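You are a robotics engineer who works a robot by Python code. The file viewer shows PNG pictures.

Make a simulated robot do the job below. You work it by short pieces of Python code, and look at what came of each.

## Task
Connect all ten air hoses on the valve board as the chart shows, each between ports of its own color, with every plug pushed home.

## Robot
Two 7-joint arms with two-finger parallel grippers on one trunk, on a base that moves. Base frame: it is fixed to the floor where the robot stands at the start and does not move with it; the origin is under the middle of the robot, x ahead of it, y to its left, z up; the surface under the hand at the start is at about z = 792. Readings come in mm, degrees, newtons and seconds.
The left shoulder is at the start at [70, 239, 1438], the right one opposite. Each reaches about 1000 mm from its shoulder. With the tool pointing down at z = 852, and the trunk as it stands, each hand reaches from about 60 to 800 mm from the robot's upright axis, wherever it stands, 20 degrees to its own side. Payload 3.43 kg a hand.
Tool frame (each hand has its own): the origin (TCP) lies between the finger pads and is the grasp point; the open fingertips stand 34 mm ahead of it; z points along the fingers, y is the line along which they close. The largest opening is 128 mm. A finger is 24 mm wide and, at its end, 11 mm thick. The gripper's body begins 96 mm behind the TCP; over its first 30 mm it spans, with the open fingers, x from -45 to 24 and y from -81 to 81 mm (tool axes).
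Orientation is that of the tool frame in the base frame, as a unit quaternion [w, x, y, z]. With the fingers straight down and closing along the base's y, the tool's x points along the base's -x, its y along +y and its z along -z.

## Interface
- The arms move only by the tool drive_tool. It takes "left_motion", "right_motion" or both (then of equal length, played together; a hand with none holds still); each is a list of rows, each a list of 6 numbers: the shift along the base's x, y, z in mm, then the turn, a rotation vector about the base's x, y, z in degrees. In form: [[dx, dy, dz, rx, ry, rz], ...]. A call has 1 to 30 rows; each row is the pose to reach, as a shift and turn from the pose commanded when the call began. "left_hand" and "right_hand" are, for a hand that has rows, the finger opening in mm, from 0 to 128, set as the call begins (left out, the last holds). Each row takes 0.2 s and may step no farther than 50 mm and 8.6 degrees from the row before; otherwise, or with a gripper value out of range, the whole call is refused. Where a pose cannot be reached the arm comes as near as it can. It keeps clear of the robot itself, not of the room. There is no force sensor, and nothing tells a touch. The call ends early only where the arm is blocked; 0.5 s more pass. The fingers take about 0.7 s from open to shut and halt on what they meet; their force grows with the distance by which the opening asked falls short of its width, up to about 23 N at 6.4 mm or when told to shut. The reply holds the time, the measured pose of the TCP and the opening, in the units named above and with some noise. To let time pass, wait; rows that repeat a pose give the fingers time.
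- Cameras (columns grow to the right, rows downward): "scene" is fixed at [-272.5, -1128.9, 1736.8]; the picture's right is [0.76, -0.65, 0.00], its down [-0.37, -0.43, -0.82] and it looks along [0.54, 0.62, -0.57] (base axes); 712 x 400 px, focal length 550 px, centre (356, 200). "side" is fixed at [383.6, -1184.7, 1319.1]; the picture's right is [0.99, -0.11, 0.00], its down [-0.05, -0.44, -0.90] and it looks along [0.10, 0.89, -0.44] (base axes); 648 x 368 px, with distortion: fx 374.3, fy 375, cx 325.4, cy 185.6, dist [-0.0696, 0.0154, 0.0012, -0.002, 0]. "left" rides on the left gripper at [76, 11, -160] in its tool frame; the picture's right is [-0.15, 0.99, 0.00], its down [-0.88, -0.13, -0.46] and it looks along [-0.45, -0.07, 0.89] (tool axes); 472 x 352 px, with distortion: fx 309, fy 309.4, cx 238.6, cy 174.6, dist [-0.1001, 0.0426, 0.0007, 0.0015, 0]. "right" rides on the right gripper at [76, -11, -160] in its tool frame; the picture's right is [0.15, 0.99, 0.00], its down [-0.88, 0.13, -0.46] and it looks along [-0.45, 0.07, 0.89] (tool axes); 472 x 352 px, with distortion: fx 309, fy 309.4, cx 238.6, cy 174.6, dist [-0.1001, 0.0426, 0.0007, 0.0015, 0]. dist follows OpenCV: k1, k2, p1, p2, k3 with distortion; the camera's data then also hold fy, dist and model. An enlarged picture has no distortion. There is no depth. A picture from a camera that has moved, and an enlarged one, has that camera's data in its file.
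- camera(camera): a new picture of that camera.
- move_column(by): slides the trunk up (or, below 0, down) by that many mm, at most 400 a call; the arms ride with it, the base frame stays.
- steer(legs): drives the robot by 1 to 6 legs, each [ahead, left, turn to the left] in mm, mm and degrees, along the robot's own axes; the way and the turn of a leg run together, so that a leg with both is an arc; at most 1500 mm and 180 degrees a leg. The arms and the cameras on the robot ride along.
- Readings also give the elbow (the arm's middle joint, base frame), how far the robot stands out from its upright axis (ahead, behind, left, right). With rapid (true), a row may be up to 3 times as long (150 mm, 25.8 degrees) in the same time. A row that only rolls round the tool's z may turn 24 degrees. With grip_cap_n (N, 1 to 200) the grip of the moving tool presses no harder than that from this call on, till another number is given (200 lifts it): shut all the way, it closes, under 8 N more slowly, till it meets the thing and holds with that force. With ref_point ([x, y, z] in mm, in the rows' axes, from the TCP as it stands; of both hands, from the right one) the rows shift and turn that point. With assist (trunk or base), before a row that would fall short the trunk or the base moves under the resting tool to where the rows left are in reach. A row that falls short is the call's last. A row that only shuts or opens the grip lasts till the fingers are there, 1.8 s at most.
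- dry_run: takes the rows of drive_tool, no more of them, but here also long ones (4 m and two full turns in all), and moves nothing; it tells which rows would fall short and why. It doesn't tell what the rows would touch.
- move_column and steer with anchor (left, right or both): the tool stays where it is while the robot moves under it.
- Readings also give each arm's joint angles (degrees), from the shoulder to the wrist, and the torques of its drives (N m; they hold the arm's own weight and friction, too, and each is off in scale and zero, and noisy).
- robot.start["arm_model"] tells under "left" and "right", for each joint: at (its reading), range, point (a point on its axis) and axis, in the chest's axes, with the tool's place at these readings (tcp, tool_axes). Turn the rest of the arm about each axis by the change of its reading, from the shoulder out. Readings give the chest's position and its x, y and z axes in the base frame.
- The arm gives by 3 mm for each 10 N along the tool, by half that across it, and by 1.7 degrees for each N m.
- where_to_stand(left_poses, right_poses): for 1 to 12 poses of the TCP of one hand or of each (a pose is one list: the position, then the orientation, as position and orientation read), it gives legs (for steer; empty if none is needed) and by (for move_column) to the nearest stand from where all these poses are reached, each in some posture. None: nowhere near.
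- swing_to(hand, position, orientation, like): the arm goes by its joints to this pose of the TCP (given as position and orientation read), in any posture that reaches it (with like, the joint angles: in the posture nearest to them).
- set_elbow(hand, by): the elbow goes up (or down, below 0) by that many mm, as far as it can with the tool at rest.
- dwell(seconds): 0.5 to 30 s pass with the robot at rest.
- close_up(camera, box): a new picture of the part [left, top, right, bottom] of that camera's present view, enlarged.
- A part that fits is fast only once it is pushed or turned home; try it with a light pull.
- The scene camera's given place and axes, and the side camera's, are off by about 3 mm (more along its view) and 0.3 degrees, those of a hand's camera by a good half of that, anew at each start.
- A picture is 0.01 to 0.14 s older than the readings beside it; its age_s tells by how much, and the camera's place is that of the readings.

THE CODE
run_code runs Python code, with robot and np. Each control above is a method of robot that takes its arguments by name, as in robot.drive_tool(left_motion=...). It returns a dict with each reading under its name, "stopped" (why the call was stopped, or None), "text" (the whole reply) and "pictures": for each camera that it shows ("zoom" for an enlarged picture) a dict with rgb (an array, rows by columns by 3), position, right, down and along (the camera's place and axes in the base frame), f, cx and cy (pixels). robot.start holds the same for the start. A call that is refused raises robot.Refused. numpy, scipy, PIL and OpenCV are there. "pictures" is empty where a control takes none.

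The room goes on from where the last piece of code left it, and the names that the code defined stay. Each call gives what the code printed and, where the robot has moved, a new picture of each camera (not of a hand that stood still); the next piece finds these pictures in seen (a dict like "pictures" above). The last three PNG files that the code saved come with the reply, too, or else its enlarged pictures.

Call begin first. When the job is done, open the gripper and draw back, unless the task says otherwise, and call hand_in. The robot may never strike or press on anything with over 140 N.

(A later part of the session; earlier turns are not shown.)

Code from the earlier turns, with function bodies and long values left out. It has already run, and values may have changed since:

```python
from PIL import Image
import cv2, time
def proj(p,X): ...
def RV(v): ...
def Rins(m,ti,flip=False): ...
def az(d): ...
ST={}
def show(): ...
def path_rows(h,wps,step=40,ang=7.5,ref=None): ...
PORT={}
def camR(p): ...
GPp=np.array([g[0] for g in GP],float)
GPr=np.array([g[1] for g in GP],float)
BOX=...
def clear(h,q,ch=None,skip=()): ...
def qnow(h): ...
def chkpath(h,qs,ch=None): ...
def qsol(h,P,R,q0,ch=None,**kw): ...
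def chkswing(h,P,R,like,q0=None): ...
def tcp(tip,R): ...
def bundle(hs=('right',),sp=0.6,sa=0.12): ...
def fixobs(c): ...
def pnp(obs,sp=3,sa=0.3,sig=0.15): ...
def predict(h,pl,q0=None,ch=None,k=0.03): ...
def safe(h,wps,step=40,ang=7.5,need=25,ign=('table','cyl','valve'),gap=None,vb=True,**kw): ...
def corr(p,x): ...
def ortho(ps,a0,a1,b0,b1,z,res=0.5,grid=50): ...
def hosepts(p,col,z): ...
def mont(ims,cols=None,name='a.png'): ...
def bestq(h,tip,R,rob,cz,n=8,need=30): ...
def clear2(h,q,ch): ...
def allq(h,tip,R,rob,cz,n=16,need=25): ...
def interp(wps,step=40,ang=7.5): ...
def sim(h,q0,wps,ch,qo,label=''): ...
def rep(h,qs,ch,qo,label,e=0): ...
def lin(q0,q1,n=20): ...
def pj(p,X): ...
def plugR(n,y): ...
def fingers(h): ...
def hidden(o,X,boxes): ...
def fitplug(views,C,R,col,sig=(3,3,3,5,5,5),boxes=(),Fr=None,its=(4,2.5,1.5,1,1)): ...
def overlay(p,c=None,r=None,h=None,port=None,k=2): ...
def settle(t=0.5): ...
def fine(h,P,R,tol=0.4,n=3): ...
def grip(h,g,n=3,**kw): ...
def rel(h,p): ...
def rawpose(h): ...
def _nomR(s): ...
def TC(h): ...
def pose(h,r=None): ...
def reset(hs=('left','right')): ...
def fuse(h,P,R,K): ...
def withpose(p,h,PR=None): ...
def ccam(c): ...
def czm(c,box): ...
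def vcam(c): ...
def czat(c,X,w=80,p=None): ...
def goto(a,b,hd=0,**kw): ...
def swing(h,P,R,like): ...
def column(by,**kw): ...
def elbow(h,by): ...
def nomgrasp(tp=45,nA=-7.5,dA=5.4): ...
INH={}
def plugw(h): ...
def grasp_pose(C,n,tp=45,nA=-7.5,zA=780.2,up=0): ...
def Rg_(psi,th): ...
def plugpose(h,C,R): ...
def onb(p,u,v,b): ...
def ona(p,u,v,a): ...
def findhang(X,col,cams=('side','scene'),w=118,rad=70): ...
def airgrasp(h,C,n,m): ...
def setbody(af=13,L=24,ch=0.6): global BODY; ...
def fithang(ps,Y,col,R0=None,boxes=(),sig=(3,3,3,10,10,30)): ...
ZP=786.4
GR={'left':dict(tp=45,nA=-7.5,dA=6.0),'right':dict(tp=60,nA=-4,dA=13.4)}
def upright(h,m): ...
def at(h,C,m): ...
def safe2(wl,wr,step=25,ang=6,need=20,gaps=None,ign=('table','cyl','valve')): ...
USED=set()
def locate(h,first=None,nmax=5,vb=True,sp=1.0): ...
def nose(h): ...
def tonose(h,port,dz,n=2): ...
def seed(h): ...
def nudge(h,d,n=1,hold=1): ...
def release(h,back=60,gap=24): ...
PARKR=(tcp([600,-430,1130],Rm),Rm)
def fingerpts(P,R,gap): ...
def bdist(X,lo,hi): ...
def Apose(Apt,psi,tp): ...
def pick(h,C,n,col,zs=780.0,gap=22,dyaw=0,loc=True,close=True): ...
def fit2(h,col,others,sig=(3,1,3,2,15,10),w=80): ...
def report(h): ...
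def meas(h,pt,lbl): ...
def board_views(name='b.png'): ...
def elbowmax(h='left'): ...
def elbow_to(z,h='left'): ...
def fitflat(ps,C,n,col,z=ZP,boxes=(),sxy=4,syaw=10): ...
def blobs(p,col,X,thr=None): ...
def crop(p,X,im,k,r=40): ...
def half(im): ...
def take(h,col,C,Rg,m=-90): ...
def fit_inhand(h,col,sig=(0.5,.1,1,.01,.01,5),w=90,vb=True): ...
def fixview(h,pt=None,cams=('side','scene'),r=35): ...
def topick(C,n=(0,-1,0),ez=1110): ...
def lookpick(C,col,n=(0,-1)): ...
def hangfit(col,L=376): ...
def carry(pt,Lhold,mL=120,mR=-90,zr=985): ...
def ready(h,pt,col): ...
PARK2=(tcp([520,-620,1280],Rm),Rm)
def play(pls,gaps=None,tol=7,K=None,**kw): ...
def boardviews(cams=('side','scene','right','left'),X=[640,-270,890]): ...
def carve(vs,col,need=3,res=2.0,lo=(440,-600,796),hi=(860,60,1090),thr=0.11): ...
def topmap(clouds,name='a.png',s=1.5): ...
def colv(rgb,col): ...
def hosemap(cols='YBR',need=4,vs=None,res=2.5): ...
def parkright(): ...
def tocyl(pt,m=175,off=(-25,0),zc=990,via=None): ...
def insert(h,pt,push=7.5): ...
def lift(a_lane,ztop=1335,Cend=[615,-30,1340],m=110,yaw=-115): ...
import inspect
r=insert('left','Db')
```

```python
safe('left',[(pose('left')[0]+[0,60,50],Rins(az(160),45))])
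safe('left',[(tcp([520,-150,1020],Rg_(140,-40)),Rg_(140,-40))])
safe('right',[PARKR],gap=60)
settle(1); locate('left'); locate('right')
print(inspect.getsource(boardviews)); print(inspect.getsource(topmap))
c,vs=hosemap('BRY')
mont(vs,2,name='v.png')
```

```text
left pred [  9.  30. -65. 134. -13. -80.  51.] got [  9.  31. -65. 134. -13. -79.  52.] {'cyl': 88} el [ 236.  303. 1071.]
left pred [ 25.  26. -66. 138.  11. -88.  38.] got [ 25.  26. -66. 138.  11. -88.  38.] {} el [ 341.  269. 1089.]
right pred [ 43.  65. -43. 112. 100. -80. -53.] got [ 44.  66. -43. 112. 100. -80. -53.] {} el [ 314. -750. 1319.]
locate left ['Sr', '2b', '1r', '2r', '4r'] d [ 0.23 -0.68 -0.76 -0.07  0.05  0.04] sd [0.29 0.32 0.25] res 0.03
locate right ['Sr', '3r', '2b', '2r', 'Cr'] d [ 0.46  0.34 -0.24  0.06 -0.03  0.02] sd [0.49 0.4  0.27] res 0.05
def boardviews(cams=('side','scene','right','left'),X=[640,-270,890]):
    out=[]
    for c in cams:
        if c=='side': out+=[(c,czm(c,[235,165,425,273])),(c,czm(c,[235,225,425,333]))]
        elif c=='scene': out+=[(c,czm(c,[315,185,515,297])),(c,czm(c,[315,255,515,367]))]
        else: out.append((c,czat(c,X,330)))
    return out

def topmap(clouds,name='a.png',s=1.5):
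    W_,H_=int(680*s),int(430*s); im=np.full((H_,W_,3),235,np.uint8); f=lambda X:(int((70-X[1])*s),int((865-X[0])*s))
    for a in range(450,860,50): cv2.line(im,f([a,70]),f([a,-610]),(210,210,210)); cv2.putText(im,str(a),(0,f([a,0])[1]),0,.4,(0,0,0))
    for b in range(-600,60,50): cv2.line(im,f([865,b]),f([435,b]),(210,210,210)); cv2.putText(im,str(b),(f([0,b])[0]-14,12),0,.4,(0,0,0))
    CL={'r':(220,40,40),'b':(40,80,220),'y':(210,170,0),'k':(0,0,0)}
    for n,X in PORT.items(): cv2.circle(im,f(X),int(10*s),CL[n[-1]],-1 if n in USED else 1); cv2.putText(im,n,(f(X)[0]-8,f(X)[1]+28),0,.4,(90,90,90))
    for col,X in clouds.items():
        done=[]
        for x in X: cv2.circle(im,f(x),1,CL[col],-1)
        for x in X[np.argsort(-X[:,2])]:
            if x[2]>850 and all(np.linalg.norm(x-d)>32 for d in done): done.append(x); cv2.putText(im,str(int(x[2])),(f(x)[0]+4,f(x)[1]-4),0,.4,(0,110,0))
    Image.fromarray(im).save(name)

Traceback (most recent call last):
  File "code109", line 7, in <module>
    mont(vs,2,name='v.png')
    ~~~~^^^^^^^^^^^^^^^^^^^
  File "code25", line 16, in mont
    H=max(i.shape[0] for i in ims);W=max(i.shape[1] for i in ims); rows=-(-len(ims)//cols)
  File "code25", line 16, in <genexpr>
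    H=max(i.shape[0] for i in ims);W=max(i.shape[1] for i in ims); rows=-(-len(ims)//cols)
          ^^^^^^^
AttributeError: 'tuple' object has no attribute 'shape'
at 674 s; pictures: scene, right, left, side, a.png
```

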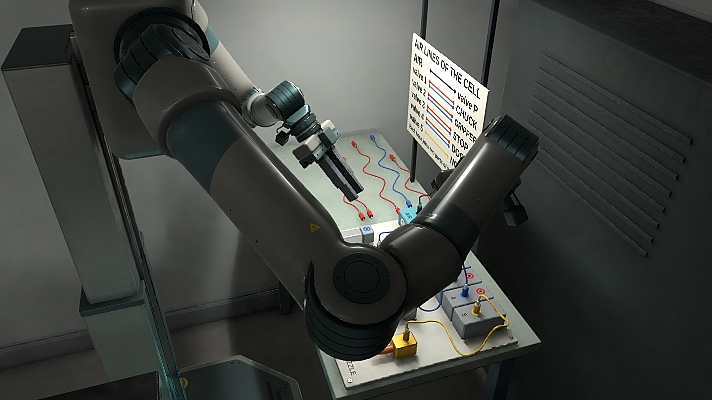

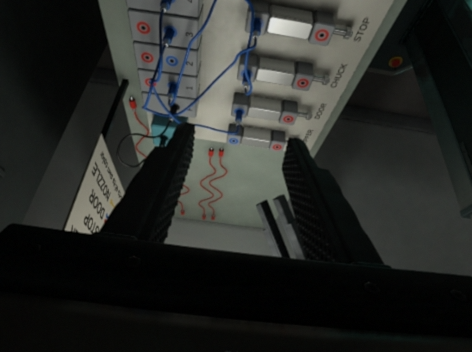

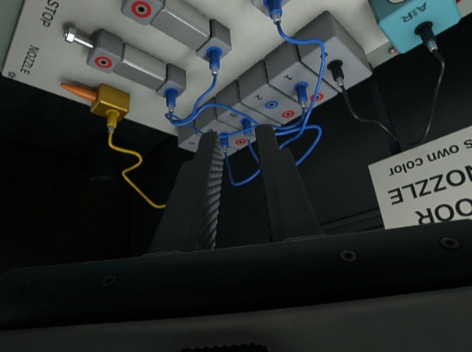

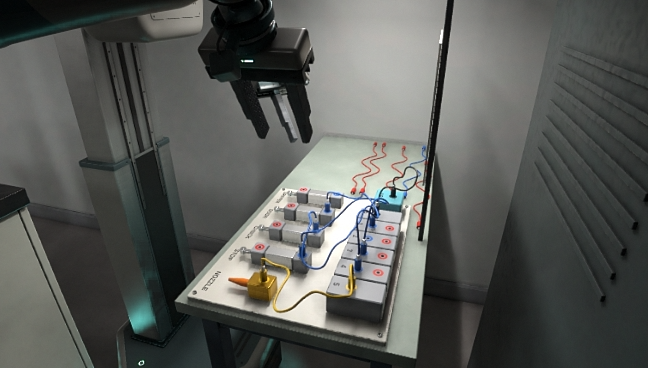

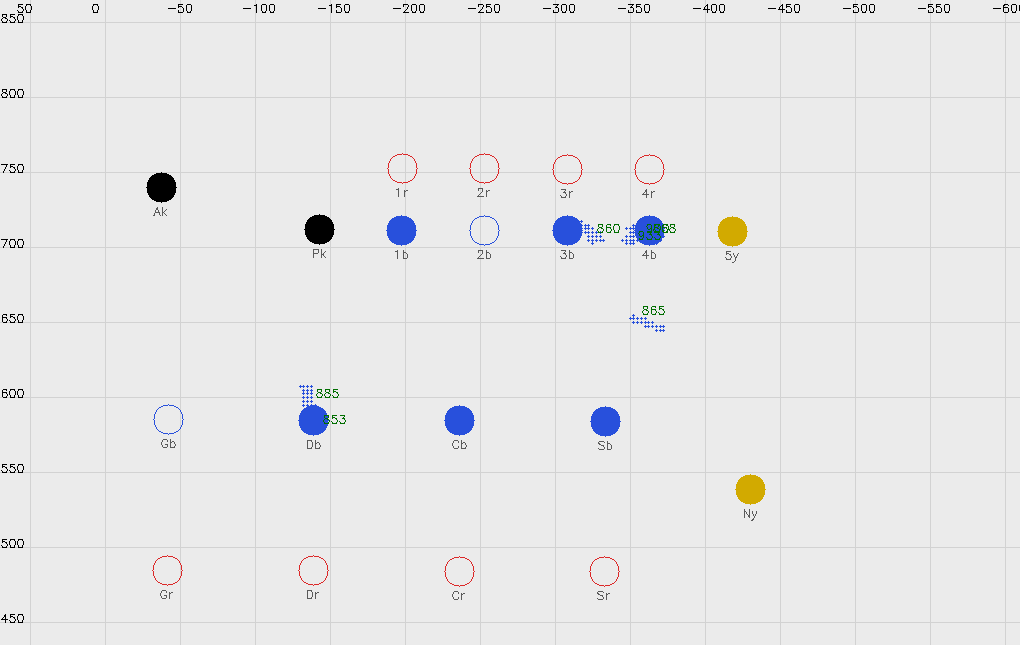

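```python
vs1=[v for v in vs if v[0]!='scene']
safe('right',[PARK2]); settle(1); locate('right')
vs2=boardviews(('scene',))
c,_=hosemap('B',need=3,vs=vs1+vs2)
mont([v[1] for v in vs1+vs2],2,name='v.png')
```

```text
right pred [ 45.  91. -35. 102. 124. -92. -75.] got [ 43.  91. -33. 103. 124. -92. -75.] {} el [ 186. -798. 1458.]
locate right ['Sr', '4r', '3r', '2b', 'Cr'] d [ 0.3  -0.29  0.23  0.07  0.01  0.02] sd [0.61 0.48 0.42] res 0.05
at 677 s; pictures: scene, right, side, a.png, v.png
```

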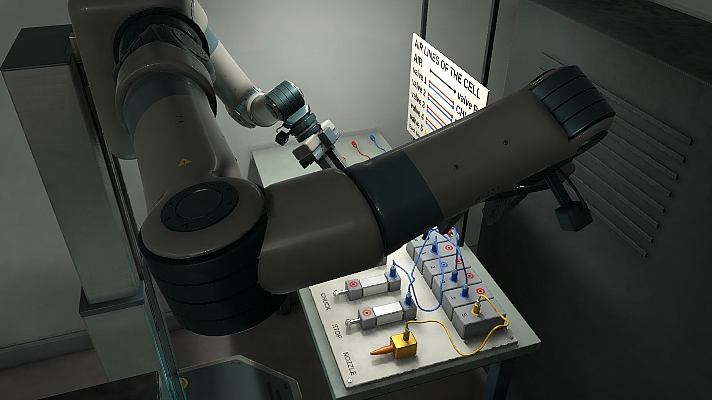

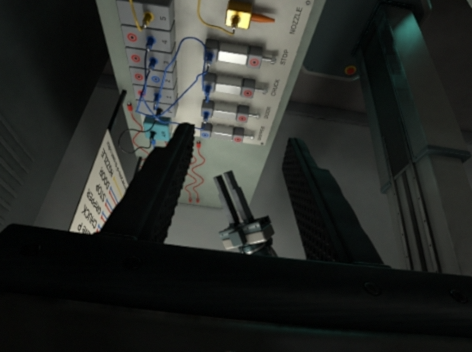

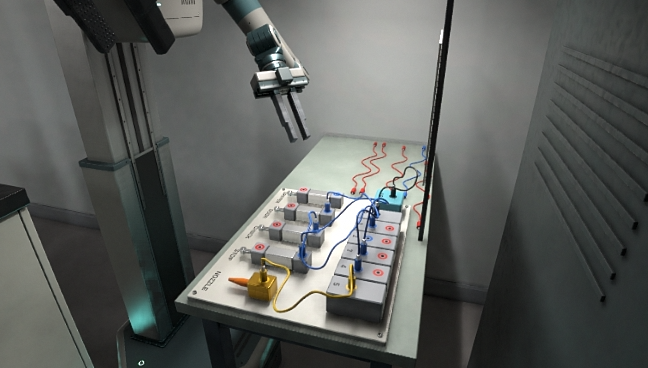

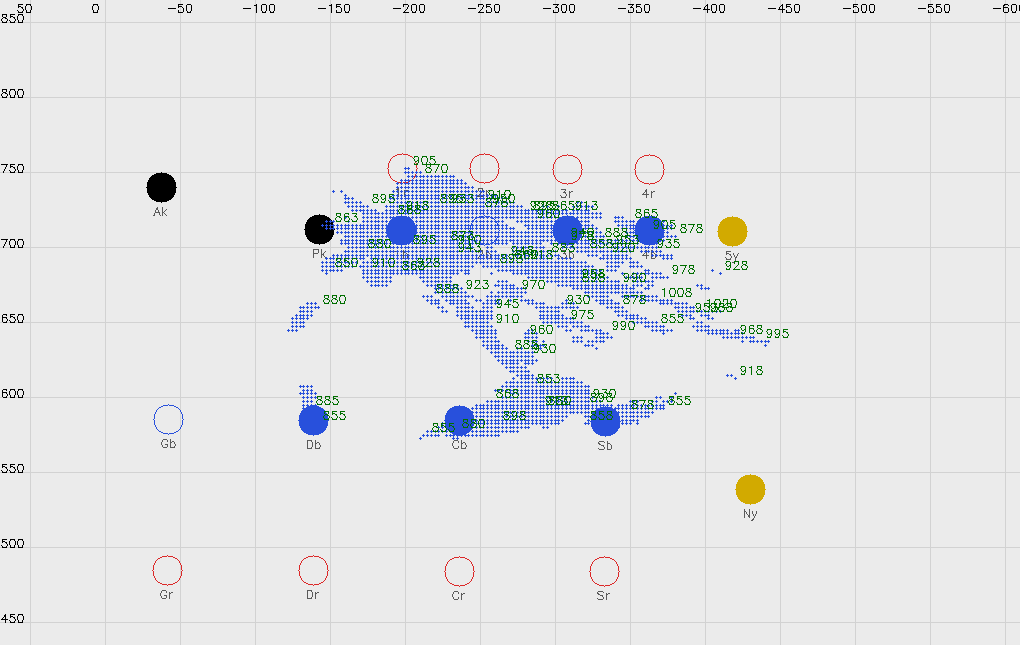

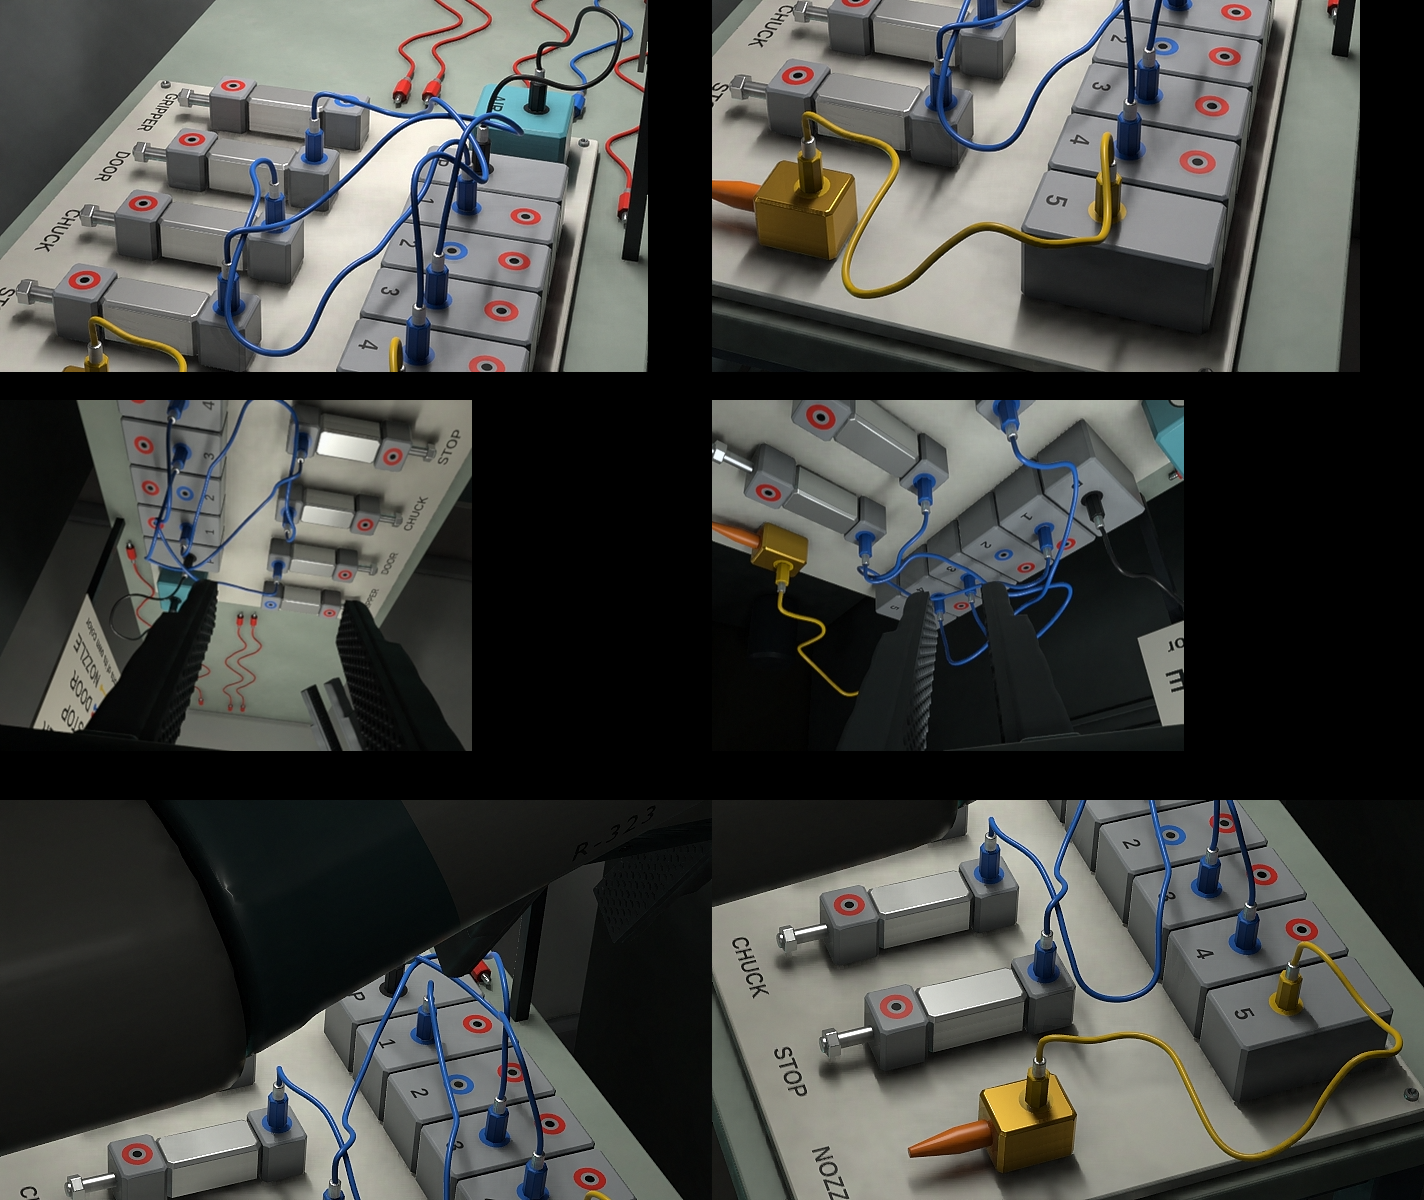

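```python
def hv(h,lbl,X=[690,-250,900],w=260):
    settle(1); locate(h,vb=False); return [(lbl,czat(h,np.array(X,float),w))]
VS=boardviews(('side','scene'))
grip('left',110); VS+=hv('left','l1')
safe('left',[(tcp([620,-120,1040],Rg_(120,-30)),Rg_(120,-30))]); VS+=hv('left','l2')
safe('left',[(tcp([520,-100,1040],Rg_(140,-40)),Rg_(140,-40))])
print(PARKR,PARK2)
R=Rins(az(-90),25)
safe('right',[(tcp([700,-300,1040],R),R)],gap=110); VS+=hv('right','r1')
R=Rins(az(-130),30)
safe('right',[(tcp([650,-290,1030],R),R)],gap=110); VS+=hv('right','r2')
c,_=hosemap('B',need=5,vs=VS,res=2)
mont([v[1] for v in VS[4:]],2,name='v.png')
```

```text
left pred [ 45.  31. -63. 121.  50. -79.  15.] got [ 44.  31. -61. 122.  49. -80.  14.] {} el [ 436.  302. 1182.]
left pred [ 27.  34. -64. 144.  17. -87.  40.] got [ 25.  33. -63. 144.  16. -87.  38.] {} el [ 334.  318. 1110.]
(array([ 600.  , -448.02, 1158.83]), array([[ 0.  , -1.  , -0.  ],
       [-0.85, -0.  ,  0.53],
       [-0.53,  0.  , -0.85]])) (array([ 520.  , -638.02, 1308.83]), array([[ 0.  , -1.  , -0.  ],
       [-0.85, -0.  ,  0.53],
       [-0.53,  0.  , -0.85]]))
right pred [ 52.  41. -55.  96.  80. -82. -45.] got [ 50.  40. -53.  97.  79. -83. -46.] {} el [ 434. -625. 1236.]
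right pred [ 36.  46. -50. 121.  54. -74.   8.] got [ 35.  45. -48. 121.  54. -75.   7.] {} el [ 361. -660. 1197.]
at 691 s; pictures: scene, right, left, side, a.png, v.png
```

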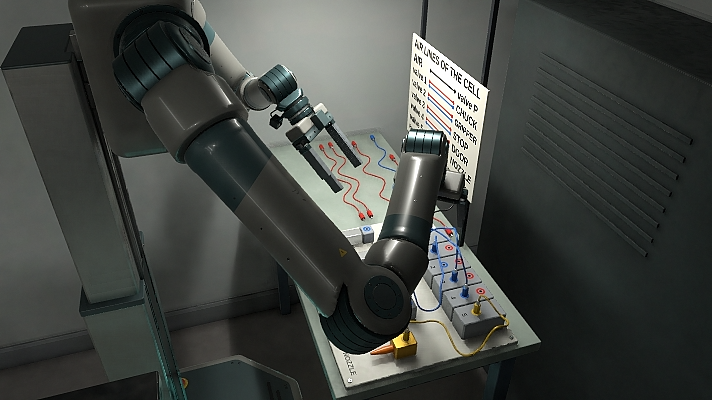

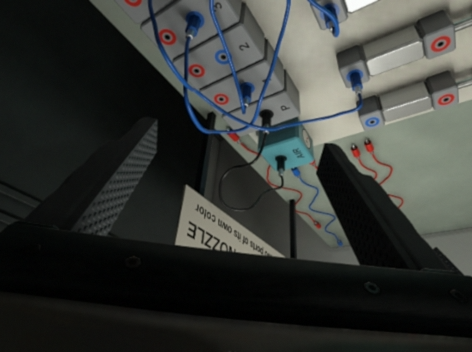

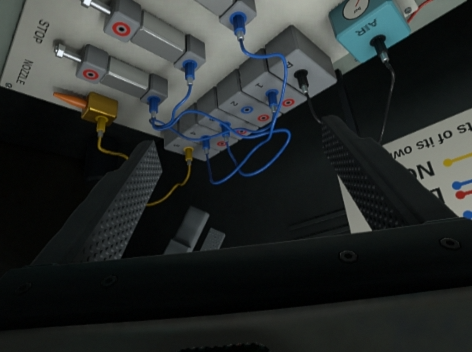

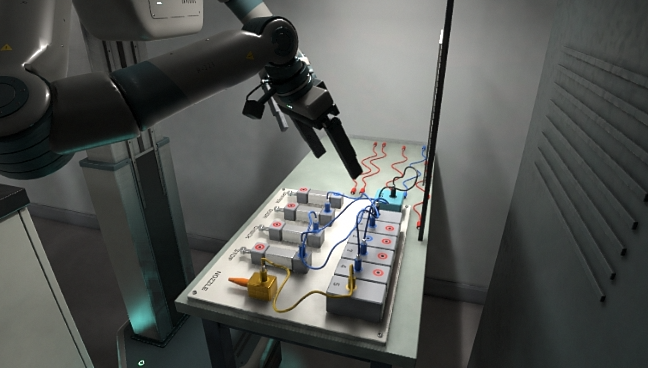

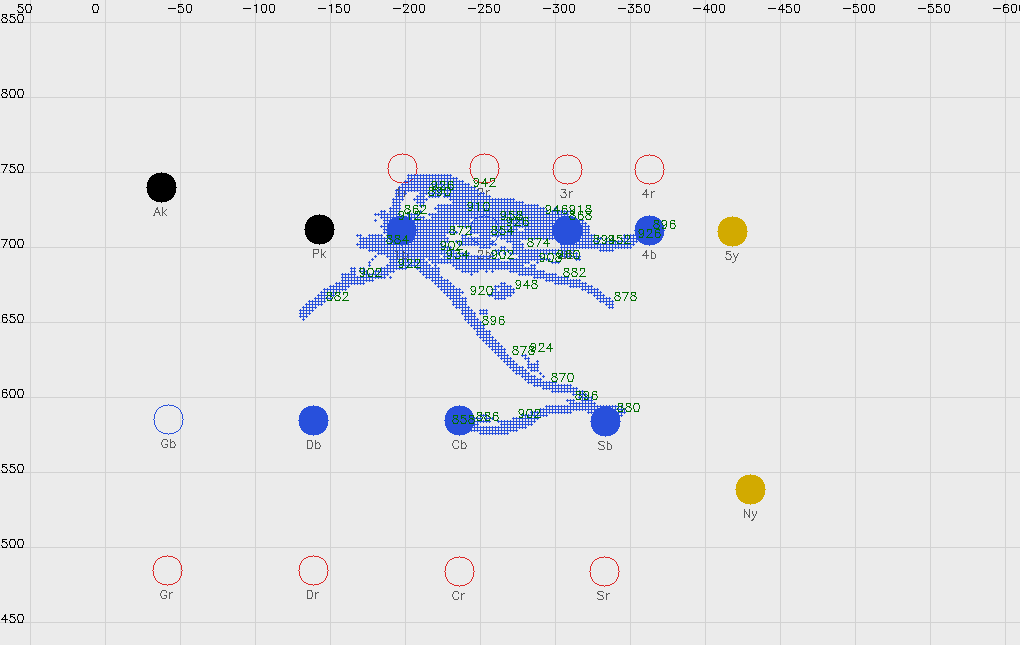

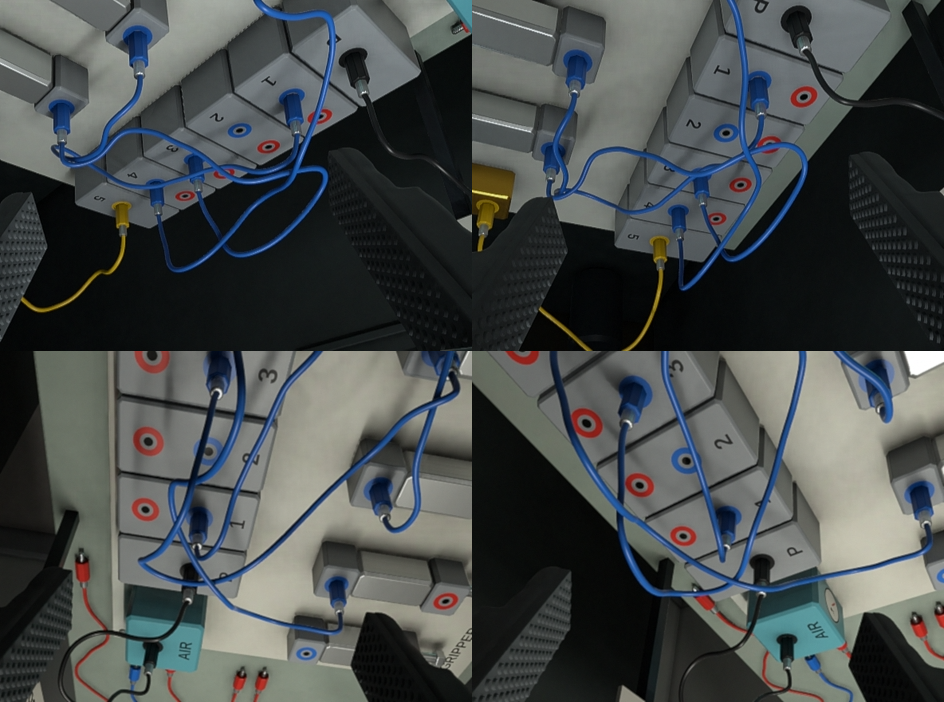

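```python
def dts(vs,col,thr=0.1):
    out=[]
    for c,p in vs:
        m=(colv(p['rgb'],col)>thr).astype(np.uint8)
        dt=cv2.distanceTransform(1-m,cv2.DIST_L2,3)-0.5*cv2.distanceTransform(m,cv2.DIST_L2,3).clip(0,3)
        out.append((c,p,dt))
    return out
def cost3(X,D,cap=4.0):
    cams=list(dict.fromkeys(c for c,_,_ in D)); tot=np.zeros(len(X))
    for c in cams:
        best=np.full(len(X),np.nan)
        for cc,p,dt in D:
            if cc!=c: continue
            d=(X-p['position'])@camR(p); uv=np.round(d[:,:2]/d[:,2:]*p['f']+[p['cx'],p['cy']]).astype(int)
            ok=(d[:,2]>20)&(uv[:,0]>=0)&(uv[:,1]>=0)&(uv[:,0]<dt.shape[1])&(uv[:,1]<dt.shape[0])
            v=np.full(len(X),np.nan); v[ok]=dt[uv[ok,1],uv[ok,0]]*d[ok,2]/p['f']; best=np.fmin(best,v)
        tot+=np.where(np.isnan(best),1.2,np.minimum(best,cap))
    return tot
def trace(p0,p1,D,L=445,ds=8,K=1500,wb=8,seed_=0):
    rg=np.random.default_rng(seed_); A=PORT[p0]+[0,0,33]; B=PORT[p1]+[0,0,33]
    P=A[None,None].copy(); T=np.array([[0,0,1.]]); S=np.zeros(1); n=int(L/ds); best=None
    for i in range(n+6):
        M=24 if len(P)>50 else 400
        t=np.repeat(T,M,0); t2=t+rg.normal(0,.22,t.shape); t2/=np.linalg.norm(t2,axis=1)[:,None]
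        x=np.repeat(P[:,-1],M,0)+t2*ds; s=np.repeat(S,M)+cost3(x,D)+wb*((t2-t)**2).sum(1)
        s+=np.maximum(0,np.linalg.norm(x-B,axis=1)-(n+4-i)*ds)*3
        o=np.argsort(s); key=np.c_[np.floor(x[o]/3),np.floor(t2[o]*2.5)].astype(int); _,u=np.unique(key,axis=0,return_index=True); o=o[np.sort(u)[:K]]
        P=np.concatenate([P[o//M],x[o][:,None]],1); T=t2[o]; S=s[o]
        if i>n-10:
            e=(S+3*np.linalg.norm(P[:,-1]-B,axis=1)+10*(1+T[:,2]))/(i+1); j=e.argmin()
            if best is None or e[j]<best[0]: best=(e[j],P[j])
    return best[1]
def curvemap(CV,vs=None,name='a.png',s=1.6):
    W_=int(560*s); H1=int(400*s); H2=int(190*s); im=np.full((H1+H2,W_,3),240,np.uint8)
    f=lambda X:(int((30-X[1])*s),int((850-X[0])*s)); g=lambda X:(int((30-X[1])*s),H1+int((1010-X[2])*s))
    for a in range(450,860,50): cv2.line(im,f([a,70]),f([a,-610]),(210,210,210)); cv2.putText(im,str(a),(0,f([a,0])[1]),0,.4,(0,0,0))
    for z in range(850,1001,50): cv2.line(im,g([0,70,z]),g([0,-610,z]),(210,210,210)); cv2.putText(im,str(z),(0,g([0,0,z])[1]),0,.4,(0,0,0))
    for b in range(-500,30,50): cv2.line(im,f([865,b]),(f([0,b])[0],H1+H2),(210,210,210)); cv2.putText(im,str(b),(f([0,b])[0]-14,12),0,.4,(0,0,0))
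    CL={'r':(220,40,40),'b':(40,80,220),'y':(210,170,0),'k':(0,0,0)}; PC=[(0,0,255),(0,160,0),(200,0,200),(0,170,200),(255,0,0),(255,130,0),(120,60,0),(100,100,100),(0,0,0),(180,160,0)]
    for n,X in PORT.items(): cv2.circle(im,f(X),int(8*s),CL[n[-1]],-1 if n in USED else 1); cv2.putText(im,n,(f(X)[0]-8,f(X)[1]+26),0,.4,(90,90,90))
    for (k,X),c in zip(CV.items(),PC):
        cv2.polylines(im,[np.array([f(x) for x in X])],False,c,2); cv2.polylines(im,[np.array([g(x) for x in X])],False,c,2)
        for x in X[3::5]: cv2.putText(im,str(int(x[2])),(f(x)[0]+3,f(x)[1]-3),0,.38,c)
    Image.fromarray(im).save(name)
    if vs:
        o=[]
        for _,p in vs:
            i=p['rgb'].copy()
            for (k,X),c in zip(CV.items(),PC):
                for u in proj(p,X): cv2.circle(i,(int(u[0]),int(u[1])),2,tuple(int(min(255,v+90)) for v in c),-1)
            o.append(i)
        mont(o,2,name='v.png')
D=dts(VS,'B')
CV={k:trace(k[:2],k[2:],D) for k in ['1bCb','3bSb','4bDb']}
curvemap(CV,VS[4:])
```

```text
at 691 s; pictures: a.png, v.png
```

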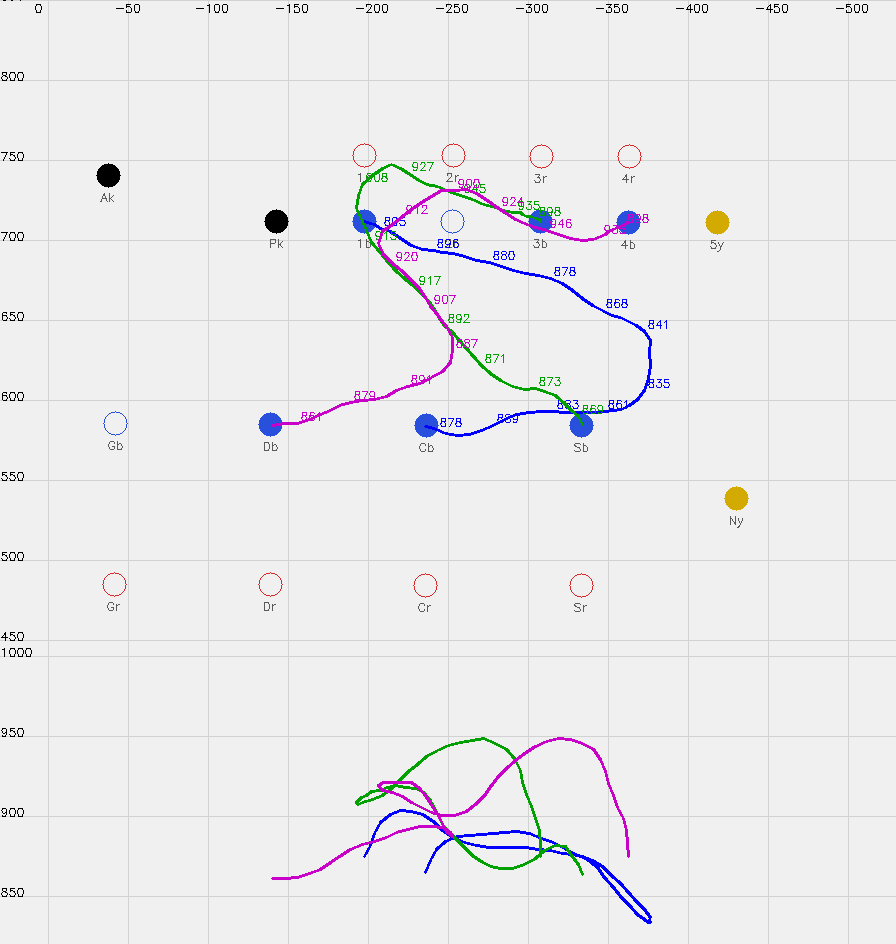

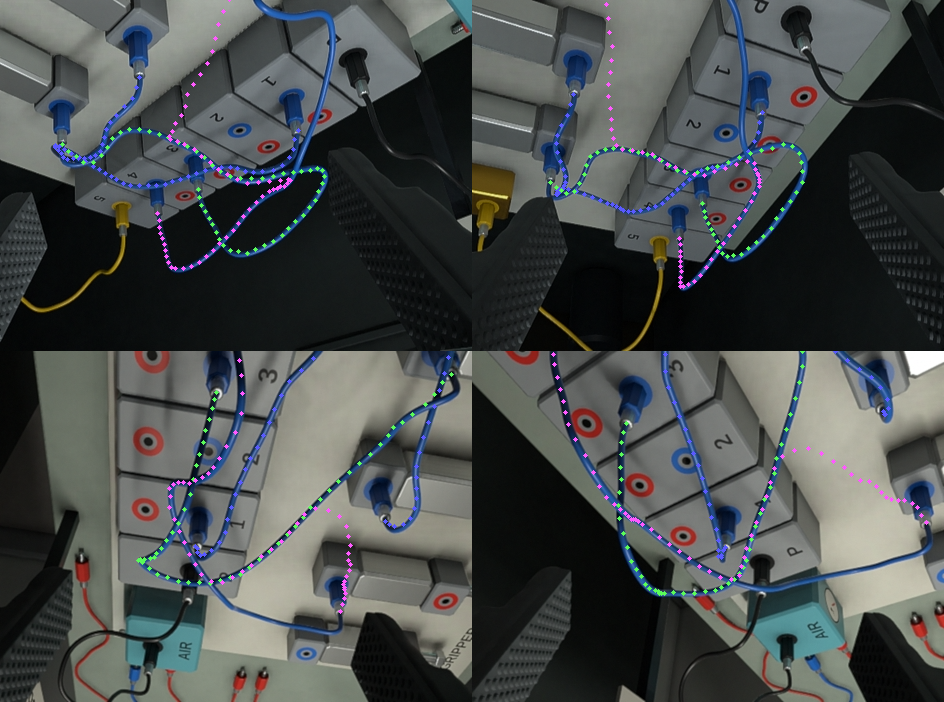

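```python
print(BOX); print(GR)
safe('right',[PARKR],gap=60)
```

```text
{'wall': ([-3000, 563, 0], [3000, 900, 3000]), 'chart': ([812, -178, 945], [830, 262, 1255]), 'post1': ([818, -146, 780], [840, -124, 2000]), 'post2': ([818, 198, 780], [840, 222, 2000]), 'table': ([368, -505, 730], [842, 570, 780]), 'cyl': ([440, -450, 780], [606, -20, 829]), 'valve': ([675, -450, 780], [785, -2, 843]), 'cab': ([-800, -1200, 0], [80, -470, 1000]), 'lamp': ([535, -280, 1675], [845, 340, 1800])}
{'left': {'tp': 45, 'nA': -8, 'dA': 6.1}, 'right': {'tp': 60, 'nA': -4, 'dA': 13.4}}
right pred [ 43.  65. -43. 111. 100. -79. -53.] got [ 41.  65. -40. 112.  99. -80. -53.] {} el [ 308. -749. 1311.]
at 693 s; pictures: scene, right, side
```

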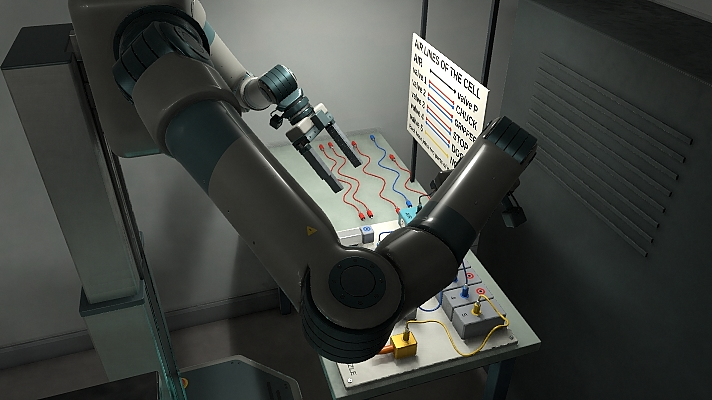

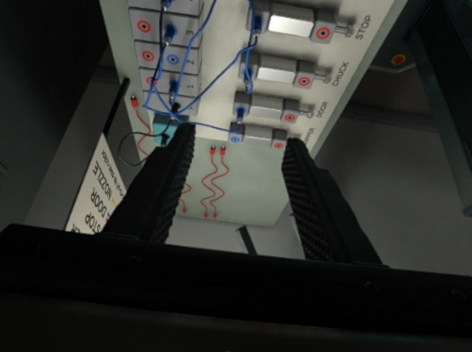

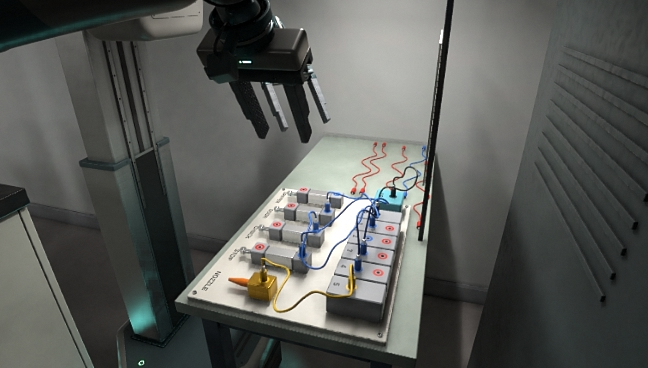

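```python
safe('left',[(pose('left')[0],pose('left')[1])],gap=24,vb=False)
ok=topick([690,95]); settle(1); locate('left',nmax=3)
p=czm('left',[0,0,472,352]); show()
mont([czm('left',[100,0,380,208]),czat('scene',np.array([740,150,790.]),200)])
```

```text
left pred [  46.   28.  -46.   98.   78. -105.  106.] got [ 51.  32. -54.  99.  83. -99. 107.] {'chart': 63} el [ 463.  313. 1222.]
elbow 347 [ 442.  255. 1154.] [  40.   22.  -35.   99.   71. -115.  104.]
left pred [ 26.  29. -23.  66.  80. -81.  91.] got [ 27.  30. -26.  66.  83. -79.  91.] {'chart': 41, 'post2': 47, 'table': 80, 'valve': 91} el [ 357.  314. 1123.]
no rings
left tcp [689.8 119.1 887.8] tip [689.7  95.1 863.8] z [-0.   -0.71 -0.71] x [ 0.   -0.71  0.71] gap 23.5 q [ 27.  30. -26.  66.  83. -79.  91.] el [ 355.  313. 1123.]
right tcp [ 598.5 -448.2 1158. ] tip [ 598.7 -430.1 1129.2] z [ 0.    0.53 -0.85] x [-0.   -0.85 -0.53] gap 59.7 q [ 41.  65. -40. 112.  99. -80. -52.] el [ 311. -750. 1311.]
robot [  87.7 -133.6] -0.1 chest z 1445.7 t 701.5
at 702 s; pictures: scene, left, side, a.png
```

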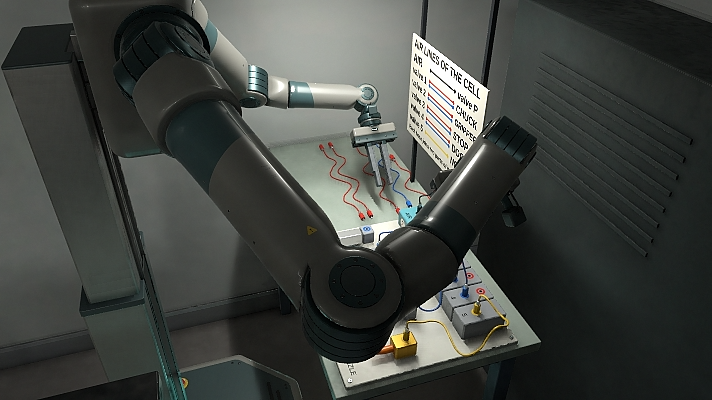

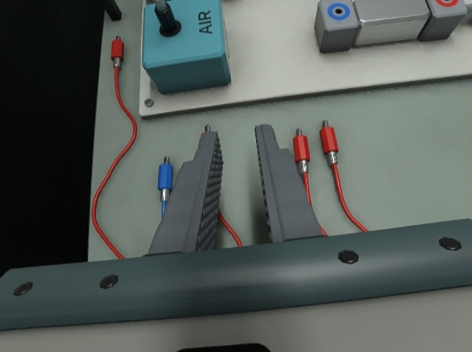

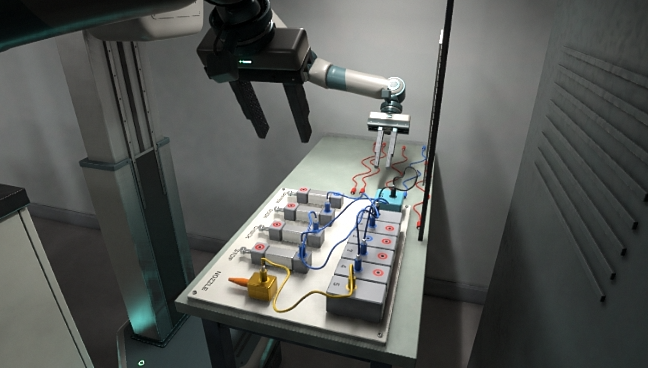

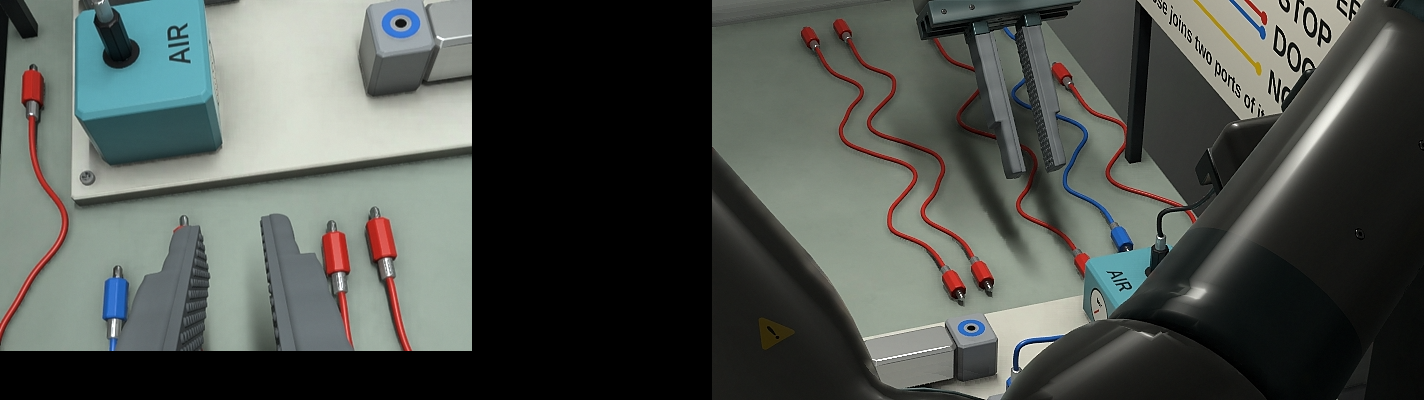

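```python
X=np.array([765,84,ZP]); z=czat('left',X,110)
C,Rg,info=fitflat([z],X,(0,-1),'b',boxes=fingers('left')); print(C,Rg[:,2],info['med'],info['inl']); Image.fromarray(overlay(z,C,Rg,'left',k=1)).save('b.png')
print(GPp.round(),GPr)
for dy in [20,30,35,40,50]:
    n=RV([0,0,dy])@Rg[:,2]
    w=[grasp_pose([700,90,ZP],n,45,-8,780.3,70),grasp_pose(C,n,45,-8,780.3,22),grasp_pose(C,n,45,-8,780.3,0)]
    pl=path_rows('left',w,20,7.5); qs,e=predict('left',pl); print(dy,chkpath('left',qs),round(e,1),qs[-1].round(),{k:round(v) for k,v in clear('left',qs[-1]).items() if v<100})
```

```text
[766.68  84.25 786.4 ] [-0.08 -1.   -0.  ] 0.12 0.64
[[   0.    0.   22.]
 [   0.    0.  -10.]
 [   0.    0.  -50.]
 [ -30.  -68. -110.]
 [ -30.  -68. -145.]
 [ -30.  -25. -110.]
 [ -30.  -25. -145.]
 [ -30.   25. -110.]
 [ -30.   25. -145.]
 [ -30.   68. -110.]
 [ -30.   68. -145.]
 [  10.  -68. -110.]
 [  10.  -68. -145.]
 [  10.  -25. -110.]
 [  10.  -25. -145.]
 [  10.   25. -110.]
 [  10.   25. -145.]
 [  10.   68. -110.]
 [  10.   68. -145.]
 [   0.    0. -190.]
 [  88.    0. -178.]
 [  50.    0. -190.]] [14. 18. 22. 16. 16. 16. 16. 16. 16. 16. 16. 16. 16. 16. 16. 16. 16. 16. 16. 48. 28. 15.]
20 {'chart': 0, 'post2': 0, 'table': 6, 'valve': 78} 0.0 [ 33.  21. -26.  41.  82. -65.  86.] {'chart': 10, 'post2': 0, 'table': 6, 'valve': 78}
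30 {'chart': 21, 'post2': 19, 'table': 6, 'valve': 78} 0.0 [ 27.  23. -24.  53.  78. -58. 100.] {'chart': 28, 'post2': 19, 'table': 6, 'valve': 78}
35 {'chart': 29, 'post2': 29, 'table': 6, 'valve': 78} 0.0 [ 24.  23. -24.  58.  75. -54. 107.] {'chart': 39, 'post2': 29, 'table': 6, 'valve': 78}
40 {'chart': 38, 'post2': 39, 'table': 6, 'valve': 77} 0.0 [ 21.  23. -23.  62.  71. -51. 114.] {'chart': 50, 'post2': 39, 'table': 6, 'valve': 77}
50 {'chart': 52, 'post2': 58, 'table': 6, 'valve': 76} 0.0 [ 17.  22. -21.  69.  61. -46. 129.] {'chart': 66, 'post2': 59, 'table': 6, 'valve': 76}
at 702 s; pictures: b.png
```

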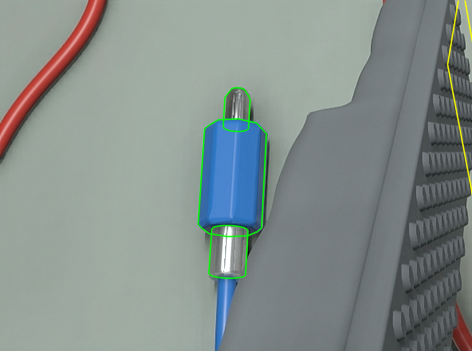

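```python
n=RV([0,0,35])@Rg[:,2]
if safe('left',[grasp_pose([705,92,ZP],n,45,-8,780.3,70)],gap=38):
    print(pick('left',C,Rg[:,2],'b',gap=38,dyaw=35,close=False))
show()
```

```text
left pred [ 14.  32. -21.  85.  70. -58. 124.] got [ 14.  31. -21.  84.  70. -58. 123.] {'chart': 50, 'post2': 56, 'table': 76, 'valve': 89} el [ 277.  323. 1092.]
no rings
[766.16  83.97 786.4 ] [-0.08 -1.   -0.  ] 0.3 0.56 [114]
BAD FIT
False
left tcp [754.9 103.5 834.9] tip [767.   82.7 810.9] z [ 0.36 -0.61 -0.71] x [ 0.36 -0.61  0.71] gap 37.3 q [ 23.  24. -22.  63.  73. -56. 110.] el [ 343.  273. 1096.]
right tcp [ 598.4 -448.2 1158.1] tip [ 598.6 -430.1 1129.3] z [ 0.    0.53 -0.85] x [-0.   -0.85 -0.53] gap 59.7 q [ 41.  65. -40. 112.  99. -80. -52.] el [ 308. -747. 1314.]
robot [  87.7 -133.6] -0.1 chest z 1445.7 t 705.1
at 705 s; pictures: scene, left, side, a.png
```

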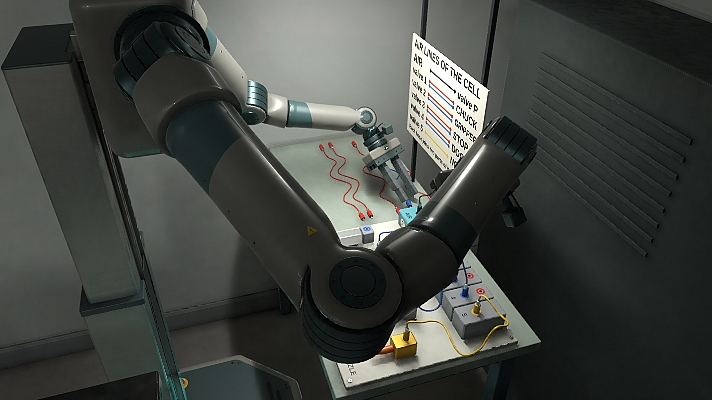

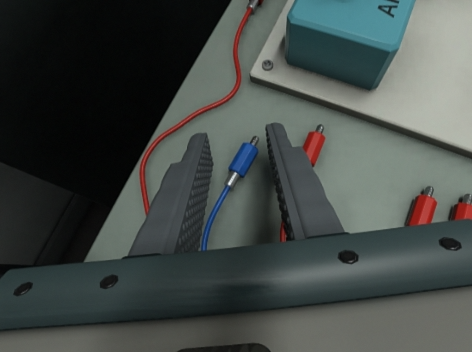

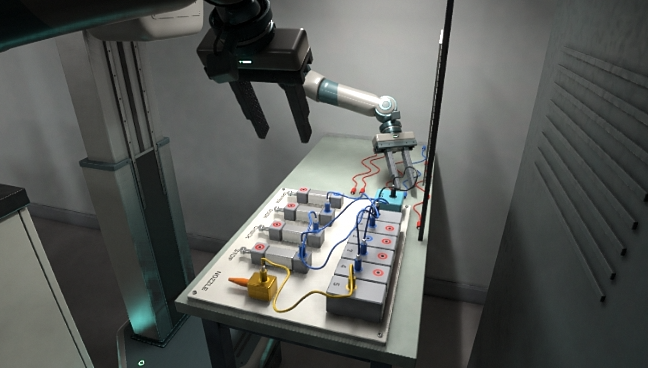

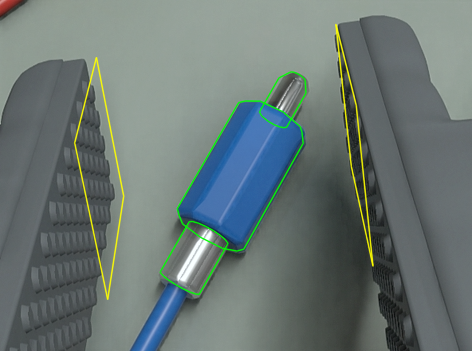

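```python
C=np.array([766.3,84,ZP]); n=RV([0,0,35])@np.array([-0.08,-1,0])
P,R=grasp_pose(C,n,45,-8,780.3,0); play({'left':path_rows('left',[(P+[0,0,16],R),(P,R)],6)},K=0); settle()
z=czat('left',C,130); C2,Rg2,info=fitflat([z],C,[-0.08,-1,0],'b',ZP,fingers('left'),sxy=2); i0=overlay(z,C2,Rg2,'left',k=1); print(C2,Rg2[:,2],info['med'],info['inl'])
if np.linalg.norm(C2-C)<2.5:
    grip('left',22,3); grip('left',0); settle(); print(ST['left_finger_gap'])
    INH['left']=nomgrasp(**GR['left']); i1=half(fit_inhand('left','b')); report('left'); mont([i0,i1])
else: mont([i0])
```

```text
[766.04  83.91 786.4 ] [-0.08 -1.   -0.  ] 0.24 0.6
12.1
inhand left dx [ 0.3   0.17  4.11 -0.    0.    6.69] [26] 0.14 0.88
left tilt 45.0 corners n [np.float64(-12.1), np.float64(4.9)] c [ 1.09 -0.51 38.03]
at 710 s; pictures: scene, left, side, a.png
```

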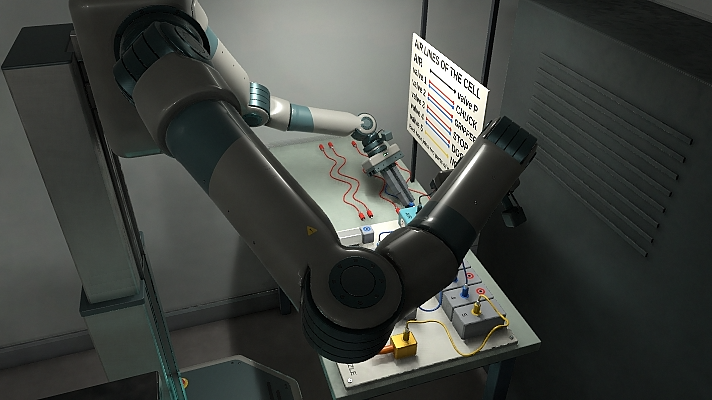

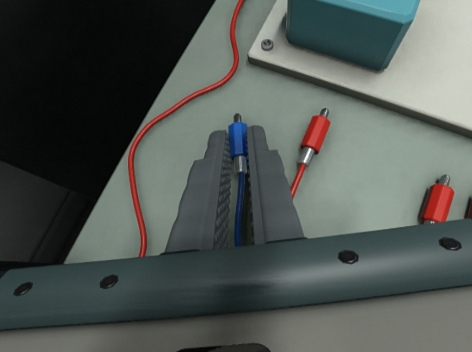

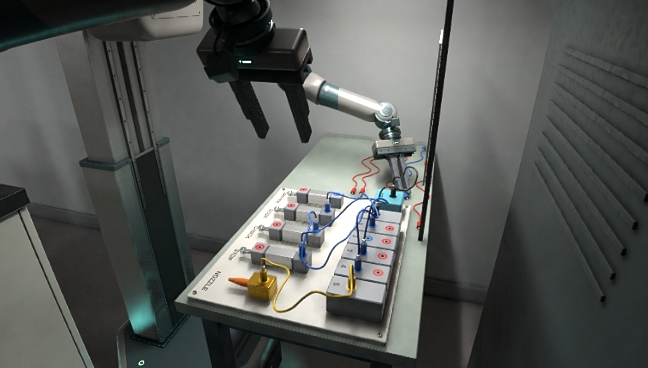

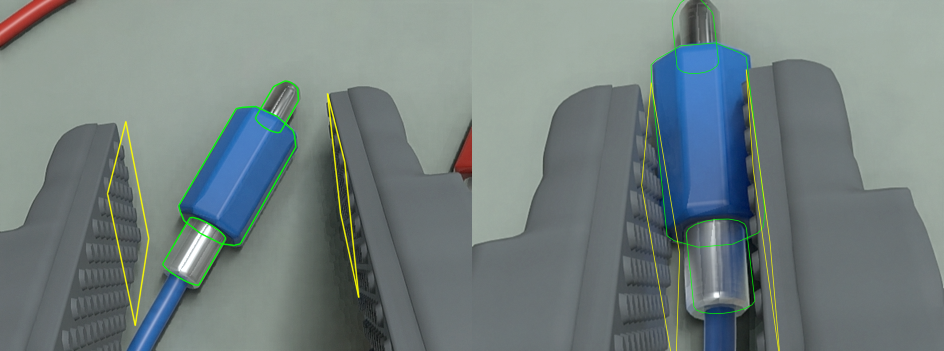

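```python
grip('left',17,3); settle(); nn=n/np.linalg.norm(n); nudge('left',nn*4,2); settle()
z=czat('left',plugw('left')[0],110); C2,Rg2,info=fitflat([z],plugw('left')[0]-nn*4,nn,'b',ZP,fingers('left'),sxy=2); i0=overlay(z,C2,Rg2,'left',k=1); print(C2,Rg2[:,2],info['med'],info['inl'])
P2,_=grasp_pose(C2,nn,45,-8,780.3,0); print((P2-pose('left')[0]).round(2))
grip('left',0); settle(); print(ST['left_finger_gap'])
INH['left']=nomgrasp(**GR['left']); i1=half(fit_inhand('left','b')); report('left'); mont([i0,i1])
```

```text
[768.14  79.9  786.4 ] [ 0.17 -0.99  0.  ] 0.12 0.67
[-0.18 -0.65  0.  ]
12.1
inhand left dx [ 0.64 -0.09  3.66  0.    0.   -3.27] [26] 0.08 1.0
left tilt 45.0 corners n [np.float64(-11.7), np.float64(5.3)] c [ 1.01 -0.77 37.48]
at 714 s; pictures: scene, left, side, a.png
```

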